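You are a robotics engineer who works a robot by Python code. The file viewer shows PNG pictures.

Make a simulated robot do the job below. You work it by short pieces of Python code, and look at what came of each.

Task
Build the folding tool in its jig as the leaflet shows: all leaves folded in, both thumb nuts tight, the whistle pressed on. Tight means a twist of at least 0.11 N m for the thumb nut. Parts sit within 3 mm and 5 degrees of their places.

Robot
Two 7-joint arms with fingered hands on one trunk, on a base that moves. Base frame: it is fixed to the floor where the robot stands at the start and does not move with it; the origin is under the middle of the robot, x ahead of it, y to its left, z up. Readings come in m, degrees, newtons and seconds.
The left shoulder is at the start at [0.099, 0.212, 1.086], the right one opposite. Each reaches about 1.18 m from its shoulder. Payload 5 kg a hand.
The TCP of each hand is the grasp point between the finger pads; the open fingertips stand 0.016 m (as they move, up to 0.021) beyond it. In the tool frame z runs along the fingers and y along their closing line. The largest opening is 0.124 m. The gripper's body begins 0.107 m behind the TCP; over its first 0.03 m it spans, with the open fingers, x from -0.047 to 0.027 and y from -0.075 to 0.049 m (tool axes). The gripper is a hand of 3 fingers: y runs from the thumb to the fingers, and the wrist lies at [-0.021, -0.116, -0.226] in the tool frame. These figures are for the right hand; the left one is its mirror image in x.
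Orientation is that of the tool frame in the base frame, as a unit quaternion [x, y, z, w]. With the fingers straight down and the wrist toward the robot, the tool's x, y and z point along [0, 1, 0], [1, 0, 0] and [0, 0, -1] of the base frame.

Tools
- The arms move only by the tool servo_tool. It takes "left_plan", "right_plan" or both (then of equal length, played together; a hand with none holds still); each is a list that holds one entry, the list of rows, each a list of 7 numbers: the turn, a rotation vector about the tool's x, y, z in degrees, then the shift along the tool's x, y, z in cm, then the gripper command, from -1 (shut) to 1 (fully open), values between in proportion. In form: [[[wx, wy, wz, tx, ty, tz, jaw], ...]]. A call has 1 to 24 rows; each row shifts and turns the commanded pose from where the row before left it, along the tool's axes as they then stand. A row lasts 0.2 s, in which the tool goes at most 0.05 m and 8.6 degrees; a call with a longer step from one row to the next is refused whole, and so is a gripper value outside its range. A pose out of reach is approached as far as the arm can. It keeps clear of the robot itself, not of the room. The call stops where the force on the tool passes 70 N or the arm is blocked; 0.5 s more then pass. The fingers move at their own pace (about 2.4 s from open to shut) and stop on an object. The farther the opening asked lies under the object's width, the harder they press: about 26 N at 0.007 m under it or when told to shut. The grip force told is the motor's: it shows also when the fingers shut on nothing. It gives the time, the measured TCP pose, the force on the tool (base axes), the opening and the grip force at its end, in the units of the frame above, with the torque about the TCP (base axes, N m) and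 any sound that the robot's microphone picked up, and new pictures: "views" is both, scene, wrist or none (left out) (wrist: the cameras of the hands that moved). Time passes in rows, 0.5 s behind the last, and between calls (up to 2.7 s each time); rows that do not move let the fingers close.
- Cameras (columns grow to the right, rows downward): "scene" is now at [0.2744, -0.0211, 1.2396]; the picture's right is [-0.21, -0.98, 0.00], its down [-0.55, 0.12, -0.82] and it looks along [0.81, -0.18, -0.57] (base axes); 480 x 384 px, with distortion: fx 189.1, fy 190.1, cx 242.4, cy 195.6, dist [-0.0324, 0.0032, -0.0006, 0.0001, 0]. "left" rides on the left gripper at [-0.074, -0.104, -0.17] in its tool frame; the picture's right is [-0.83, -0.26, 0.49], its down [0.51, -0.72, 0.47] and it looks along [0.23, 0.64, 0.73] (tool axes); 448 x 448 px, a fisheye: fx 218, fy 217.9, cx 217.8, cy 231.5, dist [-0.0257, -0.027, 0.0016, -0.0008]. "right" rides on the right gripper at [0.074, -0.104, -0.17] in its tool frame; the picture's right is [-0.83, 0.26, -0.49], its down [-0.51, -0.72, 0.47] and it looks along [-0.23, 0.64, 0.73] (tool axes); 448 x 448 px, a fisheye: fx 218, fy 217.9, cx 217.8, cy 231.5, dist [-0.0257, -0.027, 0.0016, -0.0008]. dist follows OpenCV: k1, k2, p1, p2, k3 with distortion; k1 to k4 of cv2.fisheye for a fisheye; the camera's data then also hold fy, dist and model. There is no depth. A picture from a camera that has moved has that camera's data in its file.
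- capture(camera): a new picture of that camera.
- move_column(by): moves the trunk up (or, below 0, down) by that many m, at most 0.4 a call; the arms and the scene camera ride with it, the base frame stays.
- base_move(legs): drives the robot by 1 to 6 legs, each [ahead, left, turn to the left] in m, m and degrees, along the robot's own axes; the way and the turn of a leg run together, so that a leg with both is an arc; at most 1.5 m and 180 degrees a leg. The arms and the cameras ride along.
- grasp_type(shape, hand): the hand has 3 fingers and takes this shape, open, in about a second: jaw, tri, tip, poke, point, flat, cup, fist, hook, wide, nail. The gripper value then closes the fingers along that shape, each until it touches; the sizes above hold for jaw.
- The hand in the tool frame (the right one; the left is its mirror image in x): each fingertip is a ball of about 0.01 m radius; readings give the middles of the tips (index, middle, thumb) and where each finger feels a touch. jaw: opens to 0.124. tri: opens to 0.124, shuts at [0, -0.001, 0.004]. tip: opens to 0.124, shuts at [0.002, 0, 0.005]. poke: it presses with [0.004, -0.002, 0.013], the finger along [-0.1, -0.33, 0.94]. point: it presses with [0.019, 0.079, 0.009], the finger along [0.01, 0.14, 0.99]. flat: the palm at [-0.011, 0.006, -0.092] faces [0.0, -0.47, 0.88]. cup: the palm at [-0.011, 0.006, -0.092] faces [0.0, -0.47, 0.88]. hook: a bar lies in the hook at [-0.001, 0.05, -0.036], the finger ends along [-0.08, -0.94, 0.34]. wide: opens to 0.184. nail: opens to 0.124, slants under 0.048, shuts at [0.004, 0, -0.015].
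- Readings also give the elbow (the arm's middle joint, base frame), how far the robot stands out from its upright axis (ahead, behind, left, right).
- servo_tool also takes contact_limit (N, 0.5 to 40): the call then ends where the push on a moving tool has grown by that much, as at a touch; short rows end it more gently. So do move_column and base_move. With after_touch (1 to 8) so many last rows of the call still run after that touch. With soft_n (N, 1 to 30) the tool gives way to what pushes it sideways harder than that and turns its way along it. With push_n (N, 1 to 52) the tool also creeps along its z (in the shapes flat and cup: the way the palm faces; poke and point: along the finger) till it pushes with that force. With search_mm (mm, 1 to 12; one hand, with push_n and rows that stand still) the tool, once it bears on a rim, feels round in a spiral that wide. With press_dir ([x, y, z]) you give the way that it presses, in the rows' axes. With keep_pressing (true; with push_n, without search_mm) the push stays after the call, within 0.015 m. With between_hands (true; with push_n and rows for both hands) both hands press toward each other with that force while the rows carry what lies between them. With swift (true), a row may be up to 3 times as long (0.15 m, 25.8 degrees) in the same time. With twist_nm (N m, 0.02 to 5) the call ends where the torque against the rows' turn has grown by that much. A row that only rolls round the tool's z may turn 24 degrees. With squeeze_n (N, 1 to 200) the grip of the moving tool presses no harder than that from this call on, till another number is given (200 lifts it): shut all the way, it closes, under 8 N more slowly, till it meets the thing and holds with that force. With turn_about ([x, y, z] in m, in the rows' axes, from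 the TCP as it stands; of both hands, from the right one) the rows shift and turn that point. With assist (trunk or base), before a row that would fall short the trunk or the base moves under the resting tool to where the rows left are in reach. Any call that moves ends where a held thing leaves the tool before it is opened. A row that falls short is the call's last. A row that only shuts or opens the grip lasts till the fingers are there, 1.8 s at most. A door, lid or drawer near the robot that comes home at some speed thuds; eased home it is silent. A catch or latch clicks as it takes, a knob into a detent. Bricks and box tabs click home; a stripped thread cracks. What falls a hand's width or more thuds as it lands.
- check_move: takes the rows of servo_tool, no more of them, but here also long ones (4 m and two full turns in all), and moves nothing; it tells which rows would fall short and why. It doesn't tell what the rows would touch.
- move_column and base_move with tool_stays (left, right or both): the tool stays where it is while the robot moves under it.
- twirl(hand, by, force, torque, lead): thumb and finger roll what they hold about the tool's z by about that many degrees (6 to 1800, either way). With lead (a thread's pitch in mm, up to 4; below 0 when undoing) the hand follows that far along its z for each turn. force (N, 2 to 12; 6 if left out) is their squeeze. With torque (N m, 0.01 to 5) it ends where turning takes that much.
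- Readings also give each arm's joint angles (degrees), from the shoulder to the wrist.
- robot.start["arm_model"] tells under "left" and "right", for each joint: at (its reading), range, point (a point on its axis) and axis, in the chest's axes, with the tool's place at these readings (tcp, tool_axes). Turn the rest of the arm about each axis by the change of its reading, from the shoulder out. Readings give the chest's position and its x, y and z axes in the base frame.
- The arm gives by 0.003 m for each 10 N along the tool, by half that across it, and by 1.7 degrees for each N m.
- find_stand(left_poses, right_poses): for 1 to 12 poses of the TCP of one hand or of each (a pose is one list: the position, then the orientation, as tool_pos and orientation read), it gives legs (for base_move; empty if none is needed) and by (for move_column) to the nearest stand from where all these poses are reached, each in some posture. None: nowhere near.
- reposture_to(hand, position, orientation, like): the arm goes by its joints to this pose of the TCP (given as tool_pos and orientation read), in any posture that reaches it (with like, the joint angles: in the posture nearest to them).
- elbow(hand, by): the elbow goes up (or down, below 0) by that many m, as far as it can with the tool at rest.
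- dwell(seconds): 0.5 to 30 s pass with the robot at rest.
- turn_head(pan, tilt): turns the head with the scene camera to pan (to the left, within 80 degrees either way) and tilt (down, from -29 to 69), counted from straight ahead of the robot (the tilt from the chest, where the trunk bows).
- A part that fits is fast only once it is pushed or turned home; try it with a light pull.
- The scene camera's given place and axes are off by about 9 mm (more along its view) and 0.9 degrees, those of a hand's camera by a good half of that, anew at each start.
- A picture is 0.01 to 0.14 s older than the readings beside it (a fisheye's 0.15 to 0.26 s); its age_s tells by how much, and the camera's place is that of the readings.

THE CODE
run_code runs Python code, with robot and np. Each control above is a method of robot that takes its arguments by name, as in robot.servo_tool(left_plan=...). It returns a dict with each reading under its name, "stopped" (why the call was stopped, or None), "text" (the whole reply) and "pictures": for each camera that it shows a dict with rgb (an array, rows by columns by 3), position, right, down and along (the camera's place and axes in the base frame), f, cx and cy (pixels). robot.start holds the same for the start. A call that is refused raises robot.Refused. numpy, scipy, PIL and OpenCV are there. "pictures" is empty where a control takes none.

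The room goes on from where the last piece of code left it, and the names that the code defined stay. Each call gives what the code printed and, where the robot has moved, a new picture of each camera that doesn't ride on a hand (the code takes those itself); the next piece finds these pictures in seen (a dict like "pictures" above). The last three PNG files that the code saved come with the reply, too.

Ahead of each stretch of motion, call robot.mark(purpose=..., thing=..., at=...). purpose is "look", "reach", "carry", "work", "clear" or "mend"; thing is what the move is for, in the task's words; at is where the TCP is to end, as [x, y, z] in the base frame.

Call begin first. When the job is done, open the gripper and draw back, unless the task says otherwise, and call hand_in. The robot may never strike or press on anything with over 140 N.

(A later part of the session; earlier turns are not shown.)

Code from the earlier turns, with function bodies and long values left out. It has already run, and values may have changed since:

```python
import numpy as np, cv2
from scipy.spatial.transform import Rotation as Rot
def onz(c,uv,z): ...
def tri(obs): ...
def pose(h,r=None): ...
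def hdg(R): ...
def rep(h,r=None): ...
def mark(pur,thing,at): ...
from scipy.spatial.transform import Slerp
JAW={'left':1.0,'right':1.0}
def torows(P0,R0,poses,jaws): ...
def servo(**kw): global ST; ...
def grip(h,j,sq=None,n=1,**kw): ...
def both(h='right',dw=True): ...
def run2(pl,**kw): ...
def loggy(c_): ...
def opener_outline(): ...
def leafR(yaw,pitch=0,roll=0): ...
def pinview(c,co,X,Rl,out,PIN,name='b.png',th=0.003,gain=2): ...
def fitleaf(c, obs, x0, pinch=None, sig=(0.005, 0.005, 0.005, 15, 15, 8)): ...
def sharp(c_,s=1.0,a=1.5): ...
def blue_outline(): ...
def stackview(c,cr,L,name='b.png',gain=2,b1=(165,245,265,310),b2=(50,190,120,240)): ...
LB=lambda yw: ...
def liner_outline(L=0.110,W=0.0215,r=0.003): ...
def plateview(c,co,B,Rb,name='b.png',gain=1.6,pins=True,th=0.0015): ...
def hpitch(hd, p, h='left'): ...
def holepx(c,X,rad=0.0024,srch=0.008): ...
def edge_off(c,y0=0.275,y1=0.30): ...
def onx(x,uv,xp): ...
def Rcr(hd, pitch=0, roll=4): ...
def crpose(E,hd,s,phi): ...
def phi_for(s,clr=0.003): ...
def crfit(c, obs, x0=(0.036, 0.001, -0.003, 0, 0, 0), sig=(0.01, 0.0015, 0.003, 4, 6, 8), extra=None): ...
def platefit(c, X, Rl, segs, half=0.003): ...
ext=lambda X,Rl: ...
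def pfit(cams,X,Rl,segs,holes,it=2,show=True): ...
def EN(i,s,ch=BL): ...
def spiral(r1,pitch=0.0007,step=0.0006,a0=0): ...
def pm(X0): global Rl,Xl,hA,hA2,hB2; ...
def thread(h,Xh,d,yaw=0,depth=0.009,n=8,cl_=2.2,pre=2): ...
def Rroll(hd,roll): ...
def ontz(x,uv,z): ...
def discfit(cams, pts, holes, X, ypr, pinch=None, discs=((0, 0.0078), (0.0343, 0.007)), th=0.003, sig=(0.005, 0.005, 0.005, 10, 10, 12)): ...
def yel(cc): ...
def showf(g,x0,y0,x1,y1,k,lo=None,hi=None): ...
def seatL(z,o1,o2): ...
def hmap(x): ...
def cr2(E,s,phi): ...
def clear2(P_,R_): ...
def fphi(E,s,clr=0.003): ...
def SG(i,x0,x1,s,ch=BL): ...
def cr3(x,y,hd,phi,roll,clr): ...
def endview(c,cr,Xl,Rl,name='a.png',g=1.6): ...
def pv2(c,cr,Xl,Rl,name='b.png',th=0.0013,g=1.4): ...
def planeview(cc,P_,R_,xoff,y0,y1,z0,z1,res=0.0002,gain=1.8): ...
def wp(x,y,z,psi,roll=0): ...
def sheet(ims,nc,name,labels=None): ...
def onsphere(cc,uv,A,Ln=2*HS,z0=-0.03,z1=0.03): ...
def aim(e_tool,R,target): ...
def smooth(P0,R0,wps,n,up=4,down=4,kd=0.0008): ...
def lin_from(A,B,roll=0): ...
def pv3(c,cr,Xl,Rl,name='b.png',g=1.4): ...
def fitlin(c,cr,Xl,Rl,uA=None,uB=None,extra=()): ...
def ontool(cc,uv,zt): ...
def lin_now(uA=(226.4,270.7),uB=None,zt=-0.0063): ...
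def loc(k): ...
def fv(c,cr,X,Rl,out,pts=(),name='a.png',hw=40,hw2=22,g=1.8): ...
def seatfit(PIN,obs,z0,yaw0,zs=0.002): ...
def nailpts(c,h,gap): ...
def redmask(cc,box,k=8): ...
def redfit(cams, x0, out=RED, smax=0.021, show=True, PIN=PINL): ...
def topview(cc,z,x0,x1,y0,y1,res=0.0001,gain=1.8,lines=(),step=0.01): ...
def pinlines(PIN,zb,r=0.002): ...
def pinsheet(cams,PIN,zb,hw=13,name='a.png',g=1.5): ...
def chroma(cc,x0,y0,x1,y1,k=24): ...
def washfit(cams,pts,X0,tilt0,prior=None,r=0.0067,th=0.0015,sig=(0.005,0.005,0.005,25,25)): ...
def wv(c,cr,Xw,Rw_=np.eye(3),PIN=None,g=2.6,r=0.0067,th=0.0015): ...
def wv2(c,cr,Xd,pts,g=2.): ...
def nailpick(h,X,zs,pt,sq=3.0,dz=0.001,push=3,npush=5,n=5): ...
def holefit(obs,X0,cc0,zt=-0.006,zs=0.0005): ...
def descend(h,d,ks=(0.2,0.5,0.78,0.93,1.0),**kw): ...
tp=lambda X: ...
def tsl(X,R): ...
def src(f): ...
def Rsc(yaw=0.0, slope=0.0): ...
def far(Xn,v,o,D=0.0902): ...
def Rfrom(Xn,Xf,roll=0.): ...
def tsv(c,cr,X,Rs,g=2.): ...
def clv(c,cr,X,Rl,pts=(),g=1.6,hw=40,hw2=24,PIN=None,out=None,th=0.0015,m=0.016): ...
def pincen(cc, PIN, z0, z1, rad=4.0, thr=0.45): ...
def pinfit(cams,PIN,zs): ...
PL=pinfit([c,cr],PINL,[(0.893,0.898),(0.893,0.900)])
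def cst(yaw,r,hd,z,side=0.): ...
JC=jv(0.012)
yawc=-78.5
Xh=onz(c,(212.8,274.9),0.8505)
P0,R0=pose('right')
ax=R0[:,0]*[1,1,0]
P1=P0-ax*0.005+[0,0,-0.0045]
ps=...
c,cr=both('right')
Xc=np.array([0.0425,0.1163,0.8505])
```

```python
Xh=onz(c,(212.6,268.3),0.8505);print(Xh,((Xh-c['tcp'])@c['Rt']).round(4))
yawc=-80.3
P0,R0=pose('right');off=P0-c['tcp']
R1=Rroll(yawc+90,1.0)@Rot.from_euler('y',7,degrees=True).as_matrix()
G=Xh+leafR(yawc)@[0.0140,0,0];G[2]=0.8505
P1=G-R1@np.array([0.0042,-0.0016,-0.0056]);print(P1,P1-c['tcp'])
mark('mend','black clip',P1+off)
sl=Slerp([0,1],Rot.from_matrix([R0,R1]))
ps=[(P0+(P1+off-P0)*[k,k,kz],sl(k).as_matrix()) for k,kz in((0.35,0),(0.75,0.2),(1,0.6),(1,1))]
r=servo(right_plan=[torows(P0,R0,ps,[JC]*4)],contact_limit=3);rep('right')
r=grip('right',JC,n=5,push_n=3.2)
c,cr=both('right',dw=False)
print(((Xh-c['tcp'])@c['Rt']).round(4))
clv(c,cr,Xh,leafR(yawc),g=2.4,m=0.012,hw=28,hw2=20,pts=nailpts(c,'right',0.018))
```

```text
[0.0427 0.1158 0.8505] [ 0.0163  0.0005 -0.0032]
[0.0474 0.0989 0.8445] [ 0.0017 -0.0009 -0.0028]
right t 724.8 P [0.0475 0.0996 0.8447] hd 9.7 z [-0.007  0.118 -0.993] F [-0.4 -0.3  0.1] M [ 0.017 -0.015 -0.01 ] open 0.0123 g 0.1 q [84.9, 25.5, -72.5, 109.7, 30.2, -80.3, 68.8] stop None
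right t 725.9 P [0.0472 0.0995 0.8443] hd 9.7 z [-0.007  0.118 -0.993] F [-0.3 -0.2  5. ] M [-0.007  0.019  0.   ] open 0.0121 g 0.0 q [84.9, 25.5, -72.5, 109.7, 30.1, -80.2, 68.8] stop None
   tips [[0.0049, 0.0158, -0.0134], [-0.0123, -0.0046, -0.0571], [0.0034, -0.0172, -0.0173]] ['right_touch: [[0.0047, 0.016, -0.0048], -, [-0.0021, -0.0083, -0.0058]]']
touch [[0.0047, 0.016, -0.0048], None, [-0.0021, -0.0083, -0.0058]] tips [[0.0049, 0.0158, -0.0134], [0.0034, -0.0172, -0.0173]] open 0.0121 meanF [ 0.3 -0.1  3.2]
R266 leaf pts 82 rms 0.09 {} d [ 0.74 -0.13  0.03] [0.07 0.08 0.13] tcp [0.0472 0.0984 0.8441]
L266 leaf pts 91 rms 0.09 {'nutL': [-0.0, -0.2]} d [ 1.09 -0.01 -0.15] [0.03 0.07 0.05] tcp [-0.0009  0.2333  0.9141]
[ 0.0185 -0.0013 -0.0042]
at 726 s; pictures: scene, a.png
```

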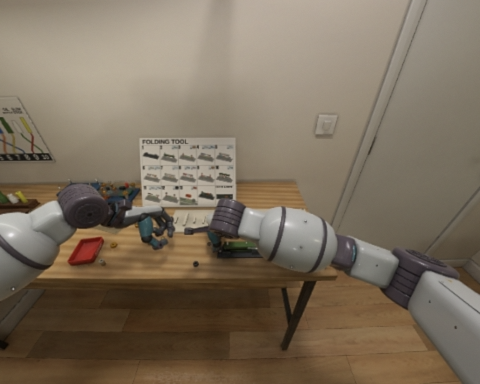

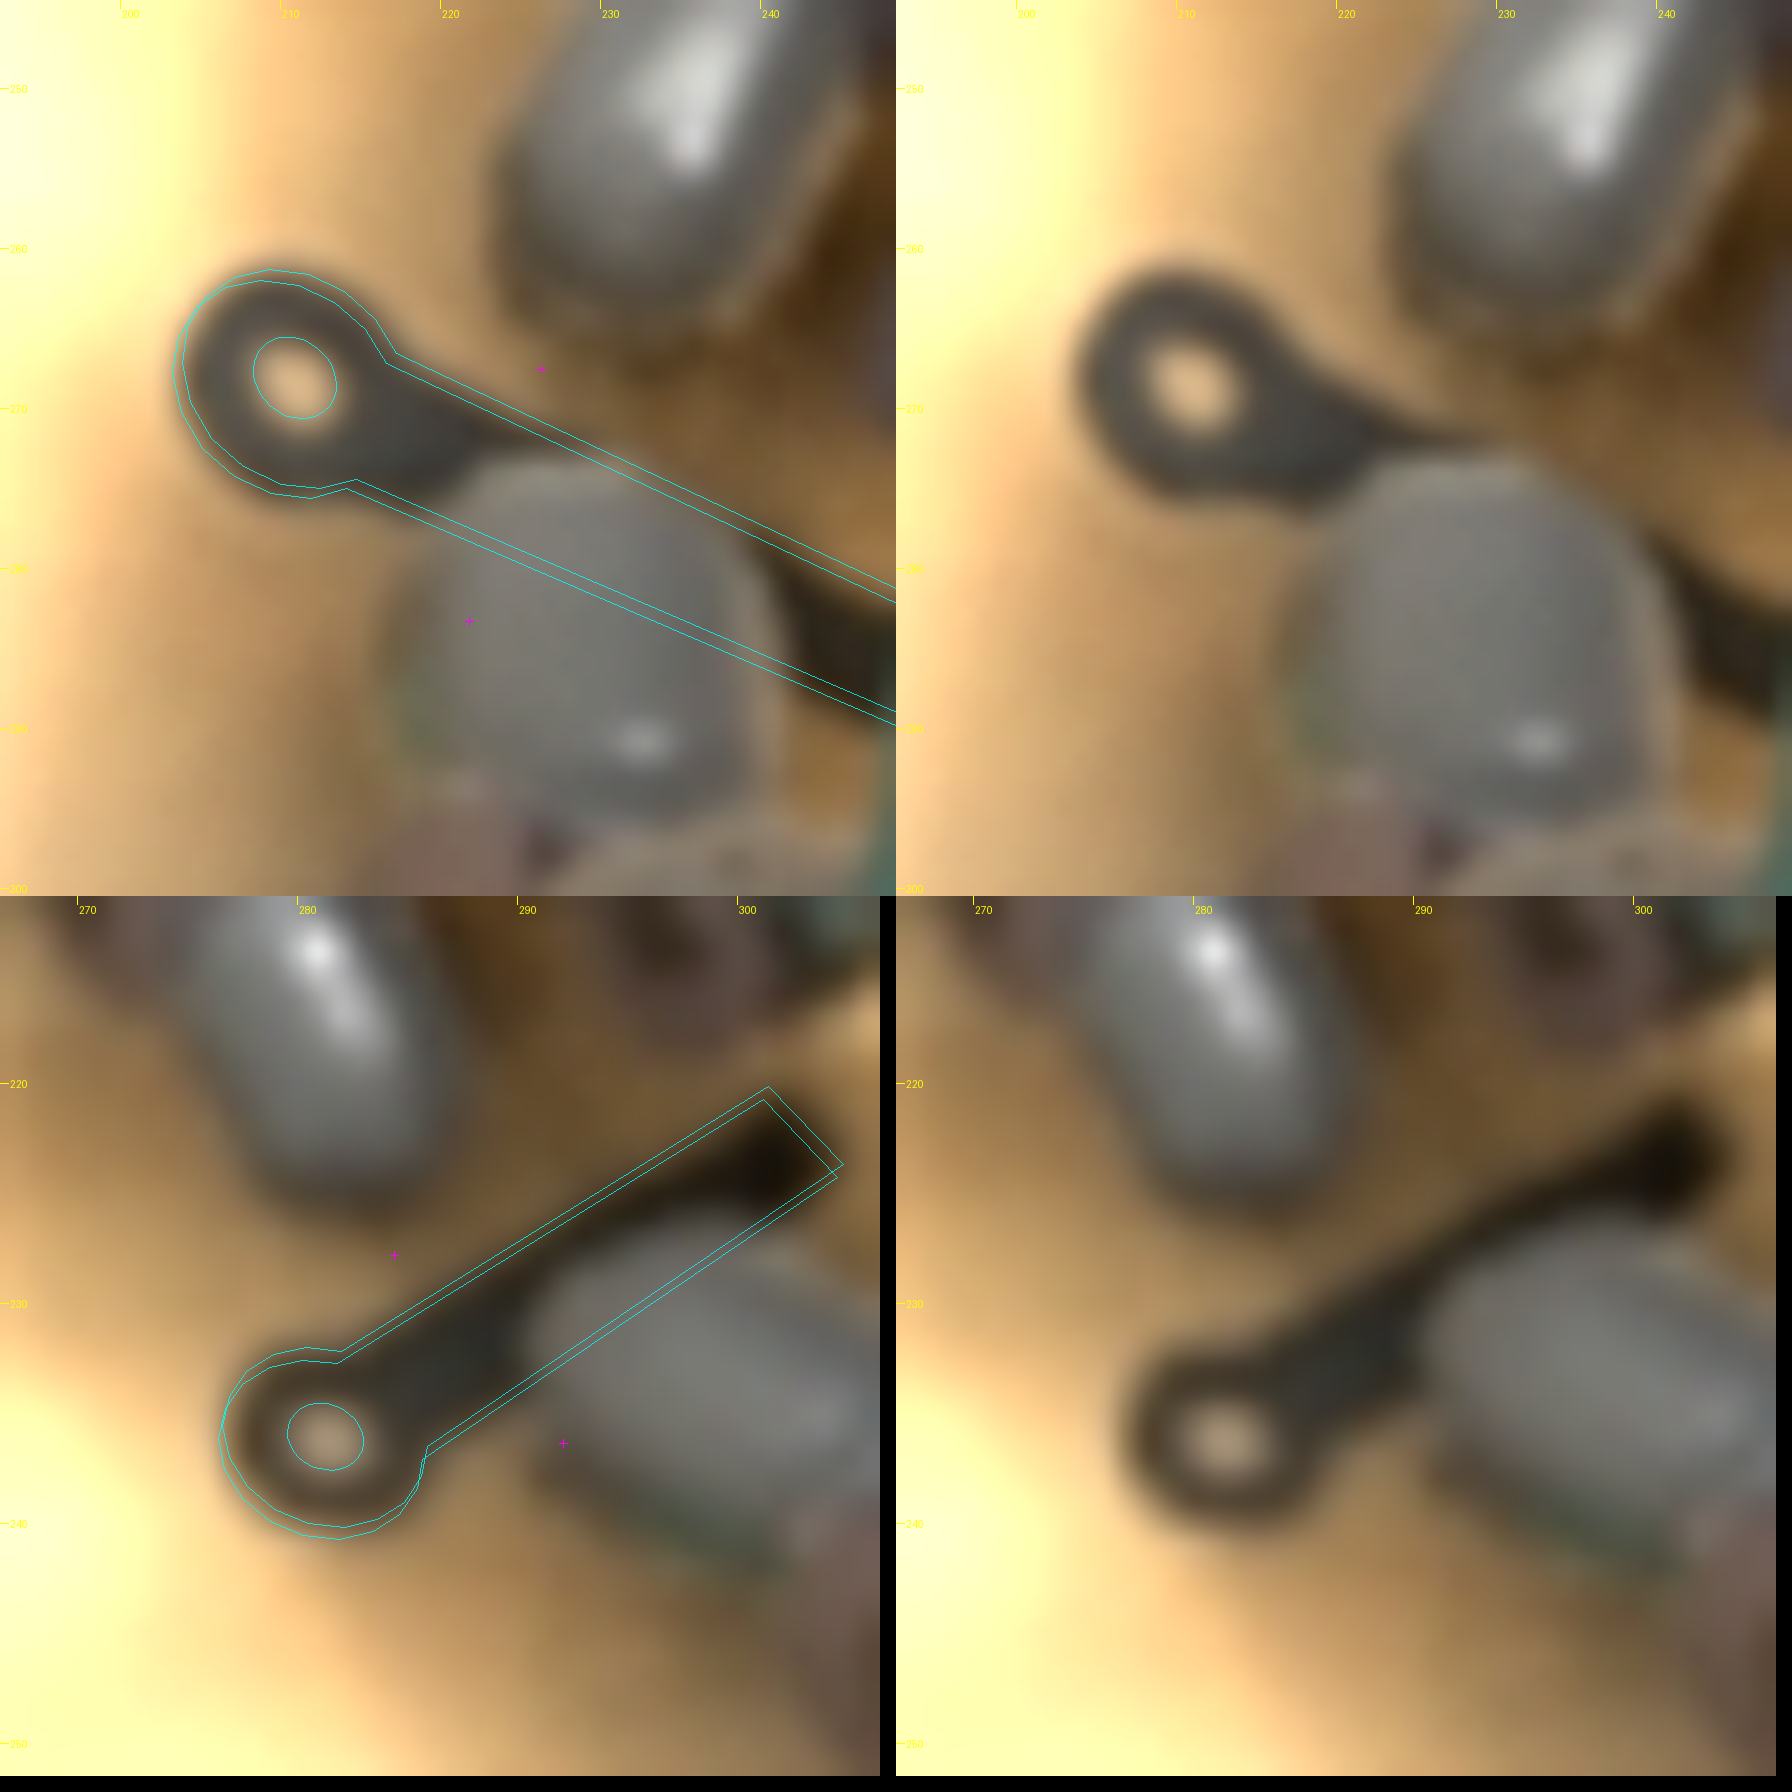

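```python
r=grip('right',-1,3.2,n=3,push_n=3.2)
c,cr=both('right',dw=False)
clv(c,cr,Xh,leafR(yawc),g=2.4,m=0.012,hw=28,hw2=20)
```

```text
right t 727.0 P [0.0467 0.0991 0.844 ] hd 9.7 z [-0.007  0.118 -0.993] F [1.1 0.8 2.6] M [-0.037 -0.015  0.05 ] open 0.0054 g 3.6 q [84.8, 25.5, -72.5, 109.7, 30.0, -80.2, 68.8] stop None
   tips [[0.0057, 0.0106, -0.0149], [-0.0118, -0.005, -0.061], [0.0031, -0.0138, -0.0172]] ['right_touch: [[0.0016, 0.0068, -0.0066], -, [-0.0025, -0.0062, -0.007]]']
touch [[0.0016, 0.0068, -0.0066], None, [-0.0025, -0.0062, -0.007]] tips [[0.0057, 0.0106, -0.0149], [0.0031, -0.0138, -0.0172]] open 0.0054 meanF [0.3 0.5 3.7]
R267 leaf pts 82 rms 0.09 {} d [1.15 0.33 0.86] [ 0.09 -0.02  0.11] tcp [0.0473 0.0985 0.8439]
L267 leaf pts 92 rms 0.09 {'nutL': [-0.0, -0.2]} d [ 0.83 -0.01  0.08] [0.03 0.05 0.06] tcp [-0.001   0.2334  0.9142]
at 727 s; pictures: scene, a.png
```

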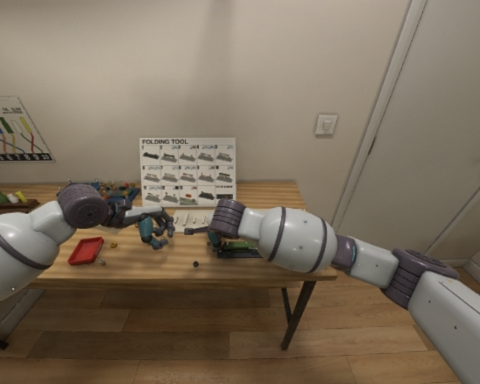

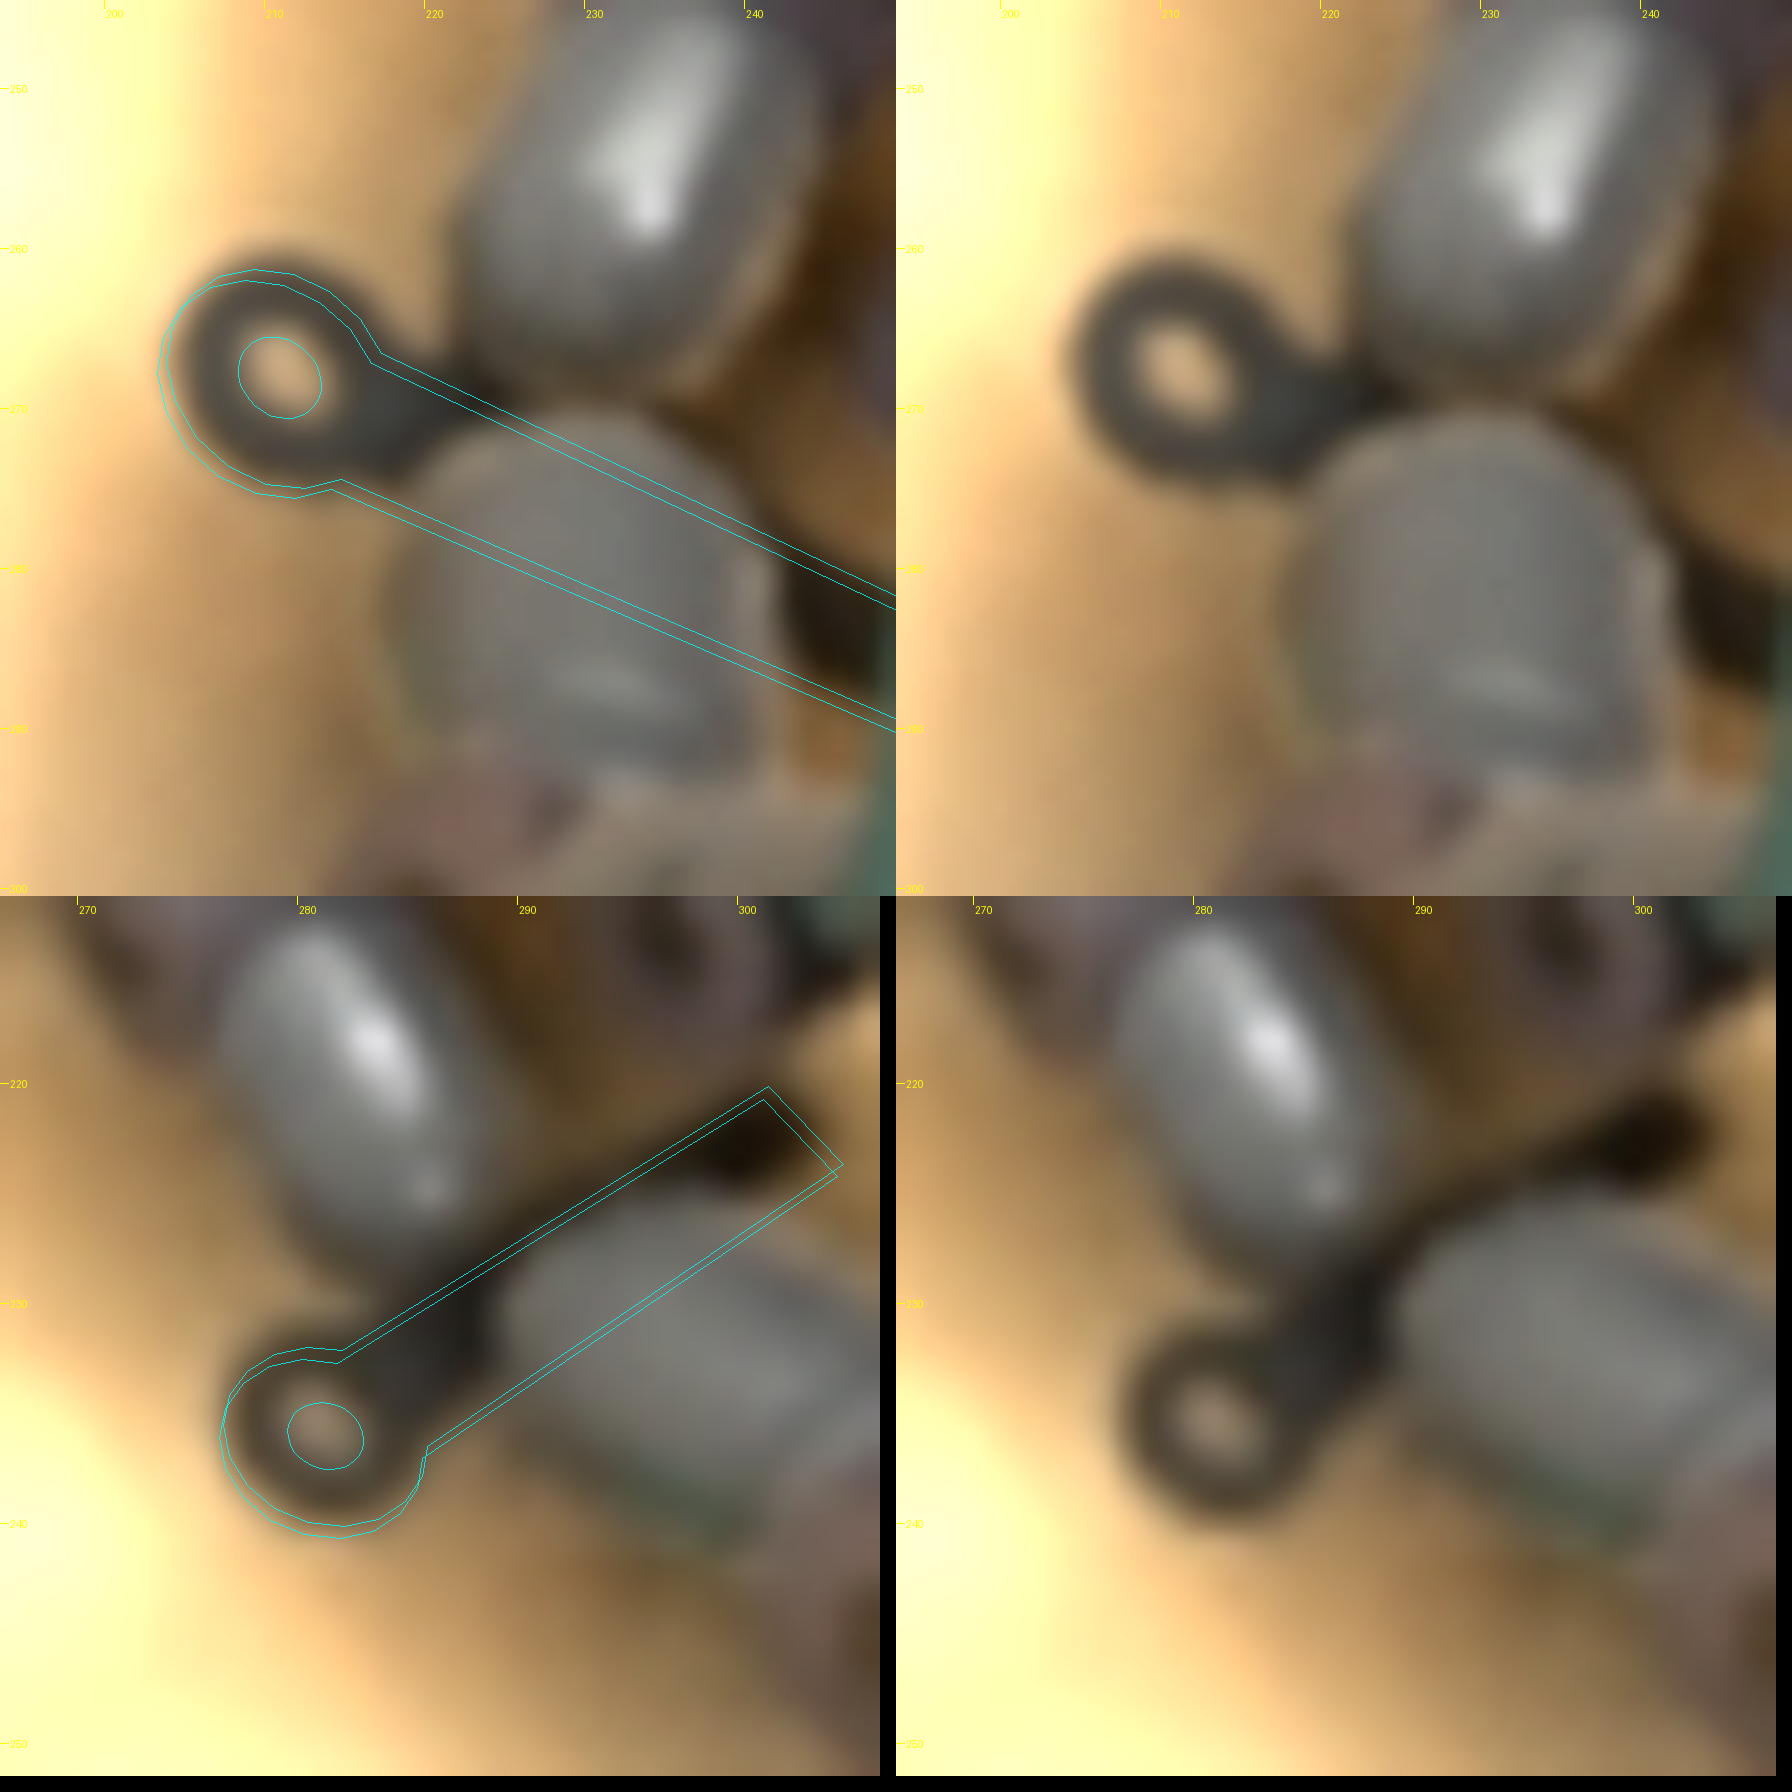

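```python
r=grip('right',-1,4.5,n=3,push_n=2.4)
c,cr=both('right',dw=False)
clv(c,cr,Xh,leafR(yawc),g=2.4,m=0.012,hw=28,hw2=20)
```

```text
right t 727.8 P [0.0468 0.0992 0.8445] hd 9.7 z [-0.007  0.118 -0.993] F [-0.4  0.5  2.4] M [ 0.039 -0.017 -0.02 ] open 0.0043 g 4.8 q [84.8, 25.5, -72.5, 109.7, 30.1, -80.3, 68.8] stop None
   tips [[0.0057, 0.0097, -0.0141], [-0.0123, -0.004, -0.0667], [0.0031, -0.0138, -0.0172]] ['right_touch: [[0.0021, 0.006, -0.0067], -, [-0.0029, -0.0067, -0.0069]]']
touch [[0.0021, 0.006, -0.0067], None, [-0.0029, -0.0067, -0.0069]] tips [[0.0057, 0.0097, -0.0141], [0.0031, -0.0138, -0.0172]] open 0.0043 meanF [0.4 0.2 3.1]
R268 leaf pts 82 rms 0.09 {} d [1.09 0.28 0.45] [0.09 0.02 0.11] tcp [0.0473 0.0985 0.844 ]
L268 leaf pts 91 rms 0.09 {'nutL': [-0.0, -0.2]} d [ 0.93 -0.08  0.04] [0.03 0.06 0.05] tcp [-0.001   0.2333  0.9142]
at 728 s; pictures: scene, a.png
```

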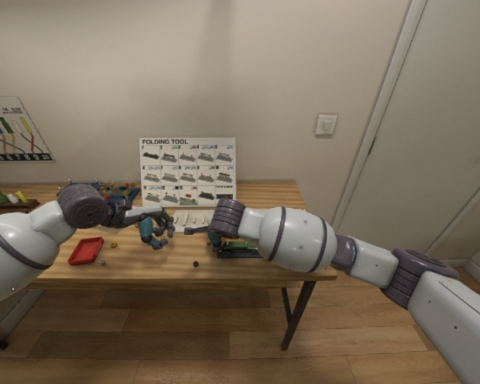

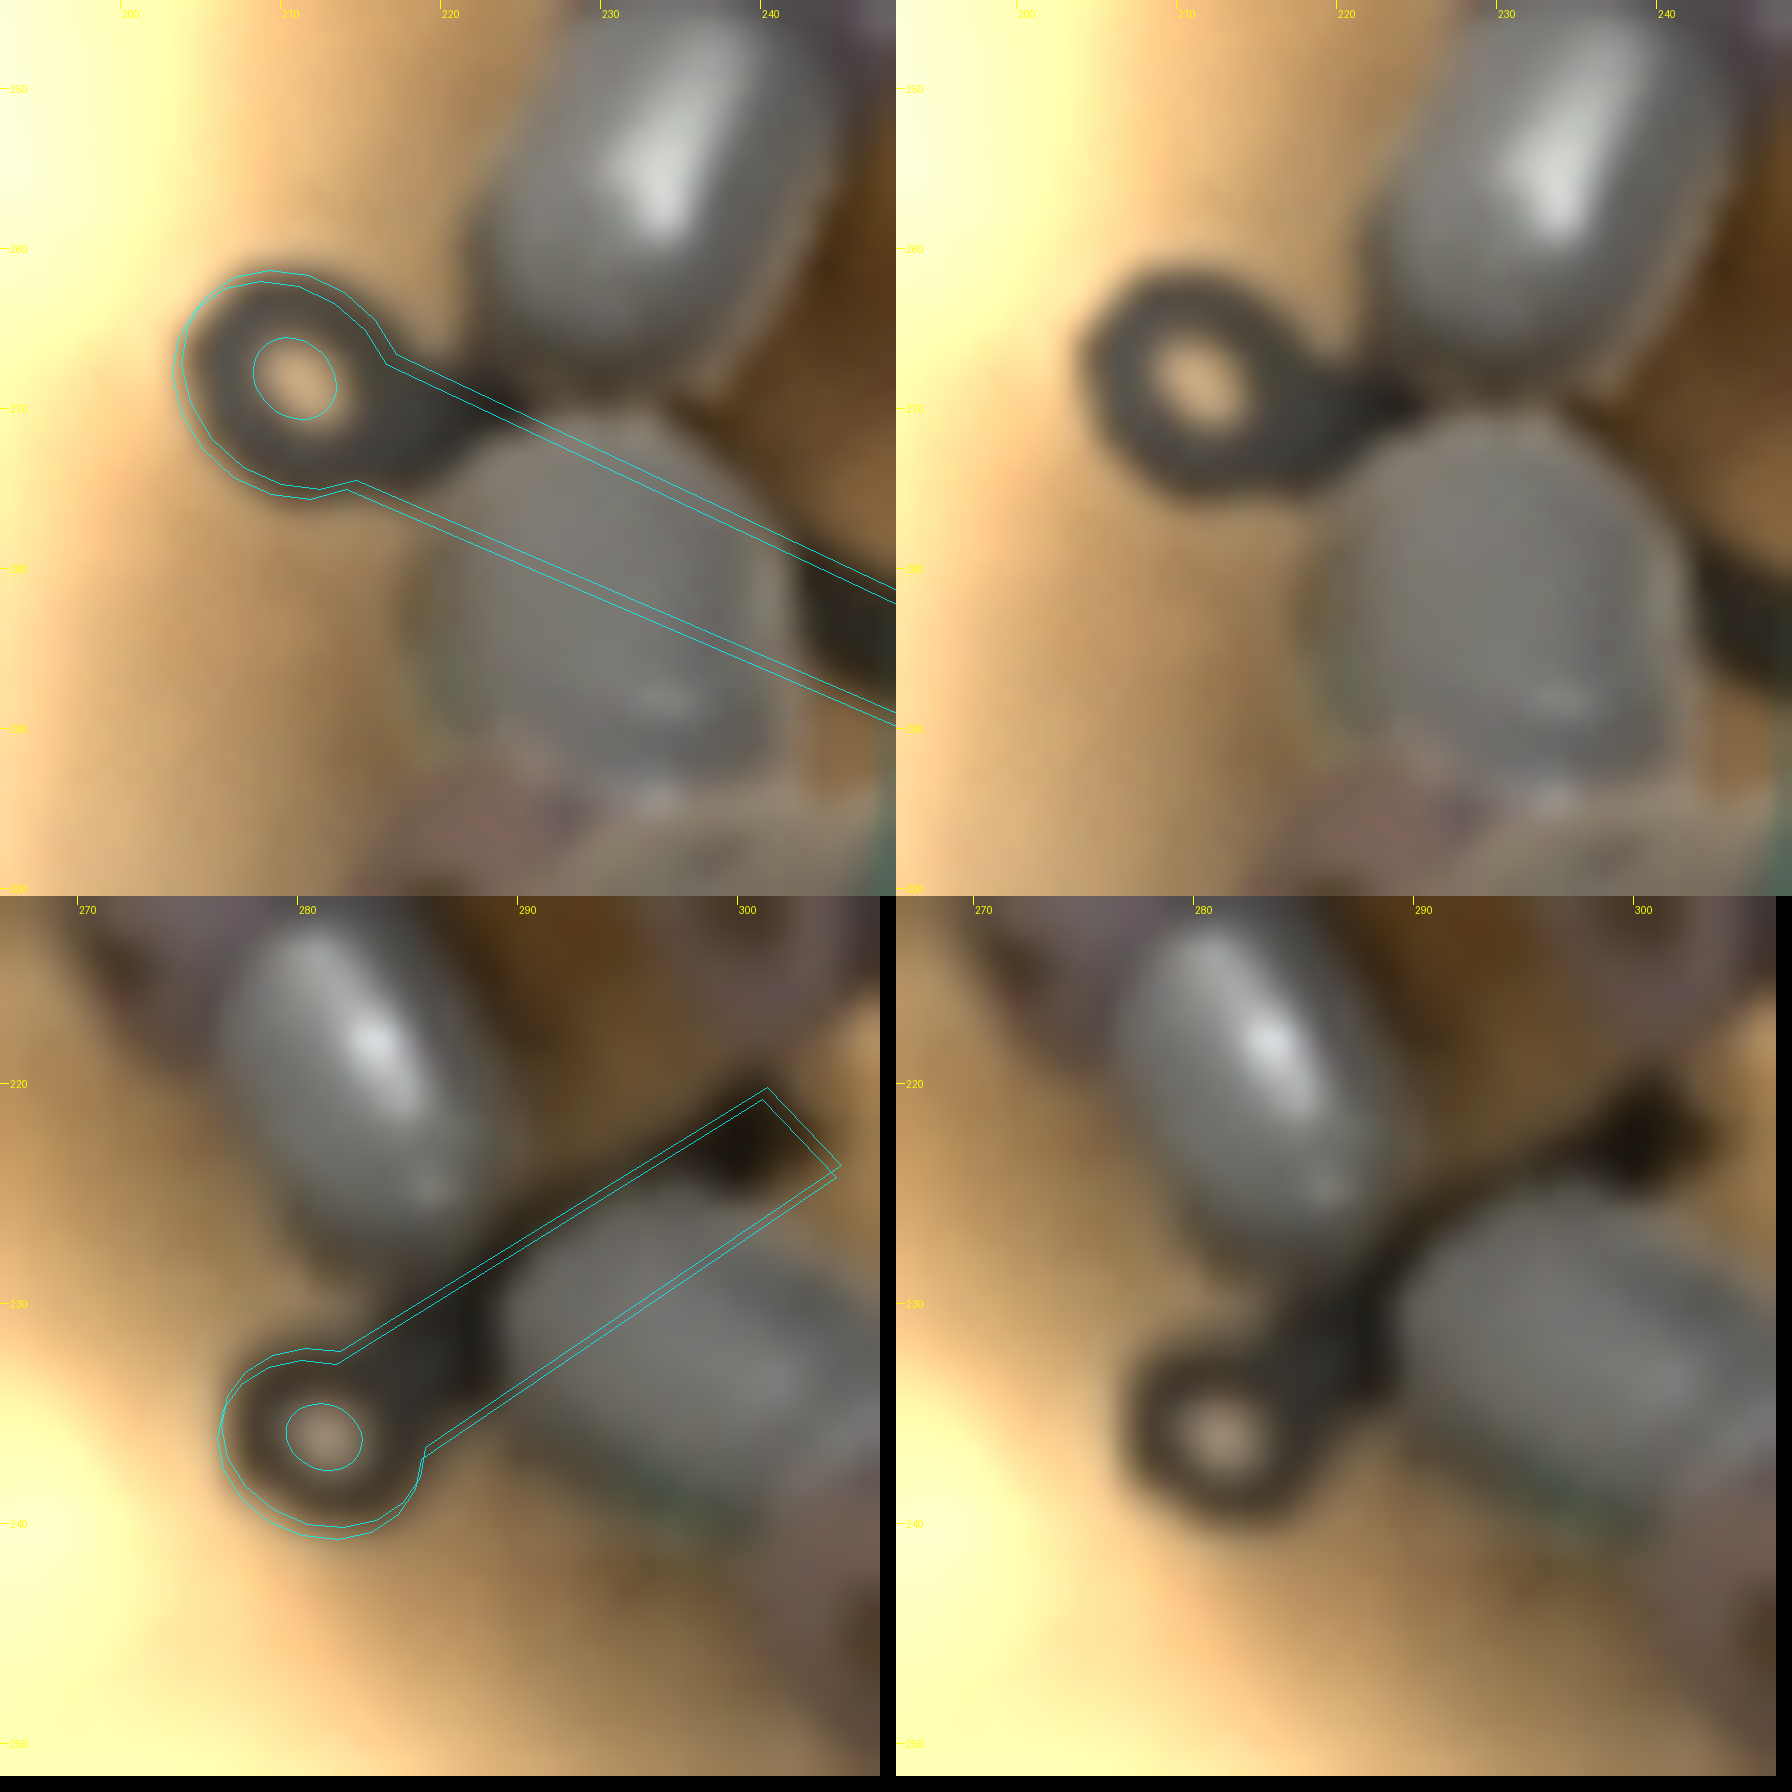

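```python
P0,R0=pose('right')
mark('mend','black clip',P0+[0,0,0.009])
ps=[(P0+[0,0,z],R0) for z in(0.0015,0.004,0.007,0.009)]
r=servo(right_plan=[torows(P0,R0,ps,[-1.]*4)],squeeze_n=3.6);rep('right')
c,cr=both('right')
Xc=c['tcp']+c['Rt']@np.array([0.0185,-0.0013,-0.0042])
clv(c,cr,Xc,leafR(yawc+2),g=2.4,m=0.012,hw=28,hw2=20)
```

```text
right t 729.1 P [0.0473 0.0977 0.8522] hd 9.8 z [-0.005  0.117 -0.993] F [-0.   0.6  0.4] M [-0.006 -0.013  0.02 ] open 0.0036 g 3.5 q [85.2, 25.5, -72.0, 110.1, 30.6, -81.0, 68.6] stop None
touch [[-0.0006, 0.0028, -0.0059], None, [-0.0029, -0.006, -0.0073]] tips [[0.0057, 0.0097, -0.0141], [0.0013, -0.0144, -0.0171]] open 0.0036 meanF [ 0.2 -0.3  0. ]
R269 leaf pts 84 rms 0.09 {} d [ 0.83  0.25 -0.  ] [0.12 0.11 0.09] tcp [0.0471 0.098  0.8518]
L269 leaf pts 92 rms 0.09 {'nutL': [-0.0, -0.2]} d [ 0.95 -0.13 -0.01] [0.03 0.06 0.06] tcp [-0.0008  0.2333  0.9141]
at 730 s; pictures: scene, a.png
```

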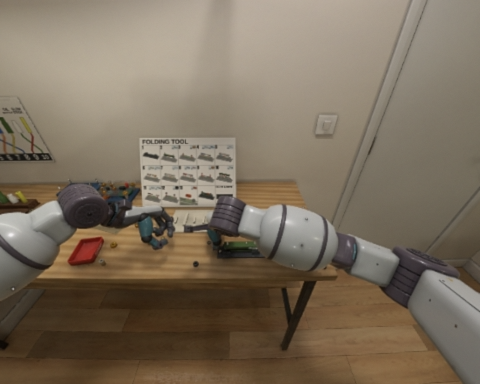

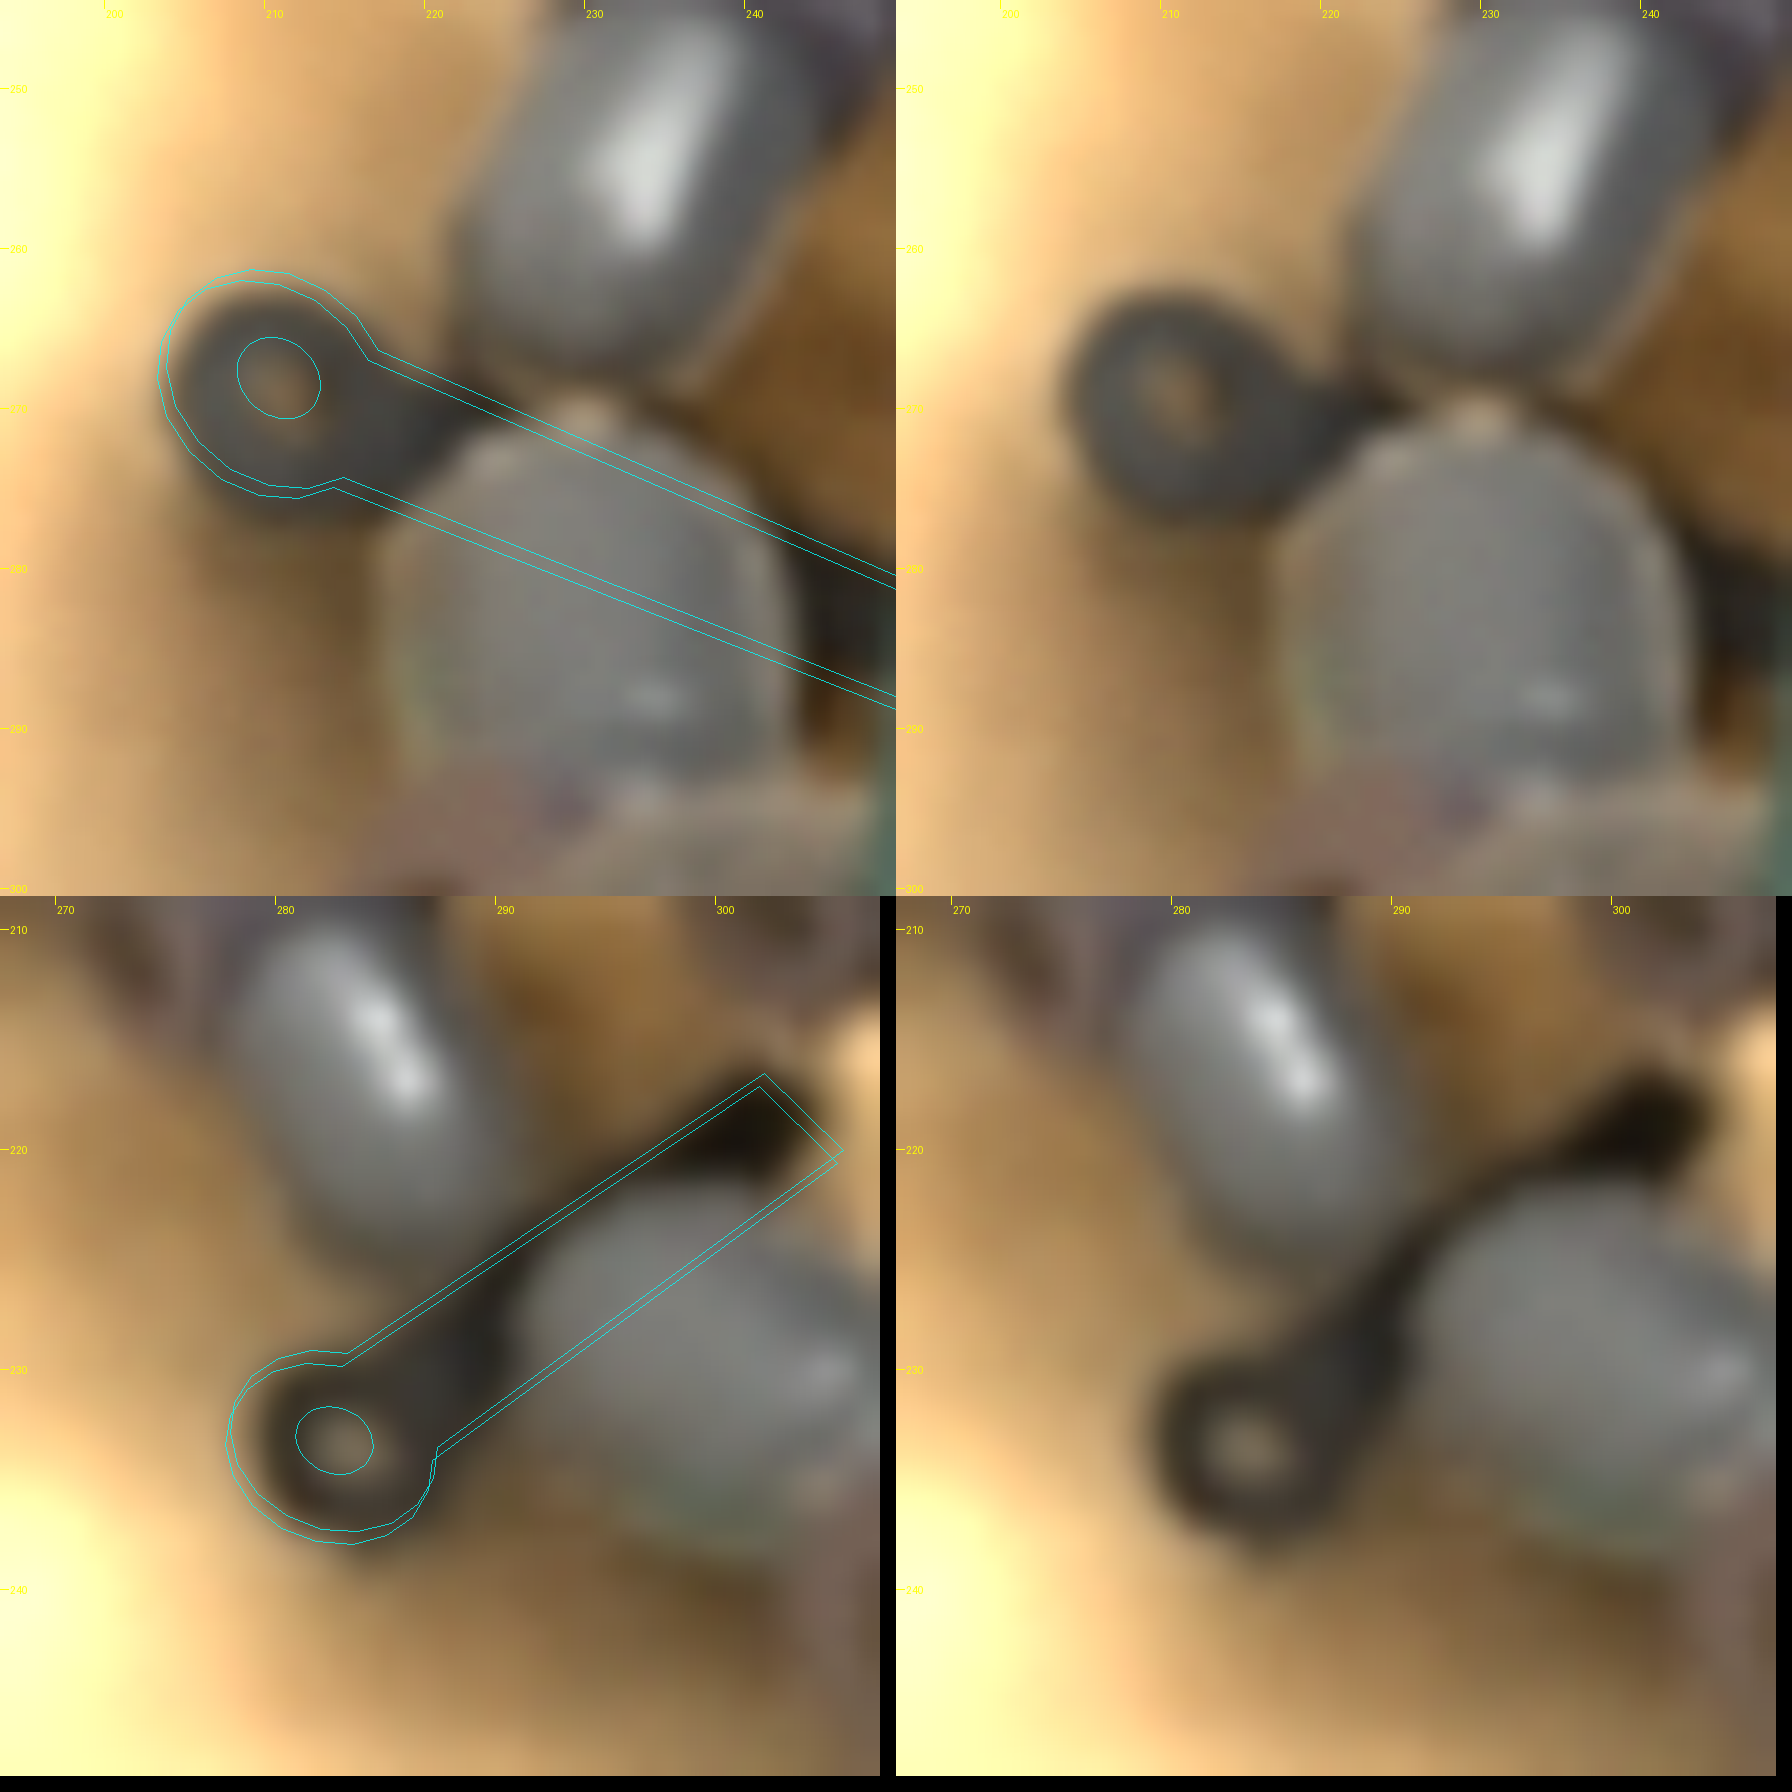

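```python
Xc,res=tri([(c,(210.6,269.4)),(cr,(283.3,233.5))]);print(Xc,res)
HC=(Xc-c['tcp'])@c['Rt'];print(HC)
Xt=onz(cr,(302.4,218.0),Xc[2]+0.002);v=Xt-Xc;yawc=np.degrees(np.arctan2(v[1],v[0]));print(yawc,np.linalg.norm(v))
RC_=c['Rt'].T@leafR(yawc)
R1=leafR(-90)@RC_.T;Xd=np.r_[PL[:2],0.9100];P1=Xd-R1@HC;print(P1,hdg(R1))
P0,R0=pose('right');sl=Slerp([0,1],Rot.from_matrix([R0,R1]))
wps=[(P0+[-0.002,-0.004,0.035],sl(0.15).as_matrix()),(np.array([0.03,0.065,P1[2]+0.011]),sl(0.65).as_matrix()),(P1+[0.002,0.003,0.008],sl(0.98).as_matrix()),(P1,R1)]
ps=smooth(P0,R0,wps,16,up=4,down=4,kd=0.0008)
rows=torows(P0,R0,ps,[-1.]*len(ps))
mark('carry','black clip',P1)
r=servo(right_plan=[rows]);rep('right');print(((pose('right')[0]-P1)*1000).round(1))
c,cr=both('right')
Xc=c['tcp']+c['Rt']@HC;Rc_=c['Rt']@RC_;print(Xc,Rc_[:,0])
clv(c,cr,Xc,Rc_,g=2.6,m=0.010,hw=28,hw2=19,PIN=PL)
```

```text
[0.0416 0.1149 0.8588] [array([ 0.3, -0.2]), array([0. , 0.2])]
[ 0.0183 -0.0024 -0.0049]
-75.2122017427193 0.043511307644875465
[0.0053 0.028  0.903 ] -4.879853921733433
right t 733.2 P [0.004  0.0305 0.9037] hd -5.2 z [ 0.018  0.124 -0.992] F [-0.4 -0.3 -0.3] M [-0.015 -0.017  0.01 ] open 0.003 g 3.7 q [84.6, 30.7, -68.0, 122.0, 29.7, -96.5, 81.8] stop None
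[-1.2  2.5  0.7]
touch [[0.0002, 0.0037, -0.0057], None, [-0.0021, -0.0064, -0.0053]] tips [[0.0062, 0.01, -0.0139], [0.0027, -0.0138, -0.0165]] open 0.003 meanF [ 0.   0.2 -0.1]
R270 leaf pts 77 rms 0.1 {'jsL': [-0.0, -0.5], 'nutL': [0.0, 0.1]} d [ 0.83 -0.37 -0.59] [0.03 0.15 0.07] tcp [0.0046 0.0293 0.9019]
L270 leaf pts 92 rms 0.09 {'jsL': [-0.2, -0.1], 'nutL': [0.0, -0.2]} d [ 1.05 -0.14 -0.13] [0.03 0.04 0.07] tcp [-0.0007  0.2332  0.914 ]
[0.0038 0.047  0.9091] [-0.0047 -1.     -0.0066]
at 734 s; pictures: scene, a.png
```

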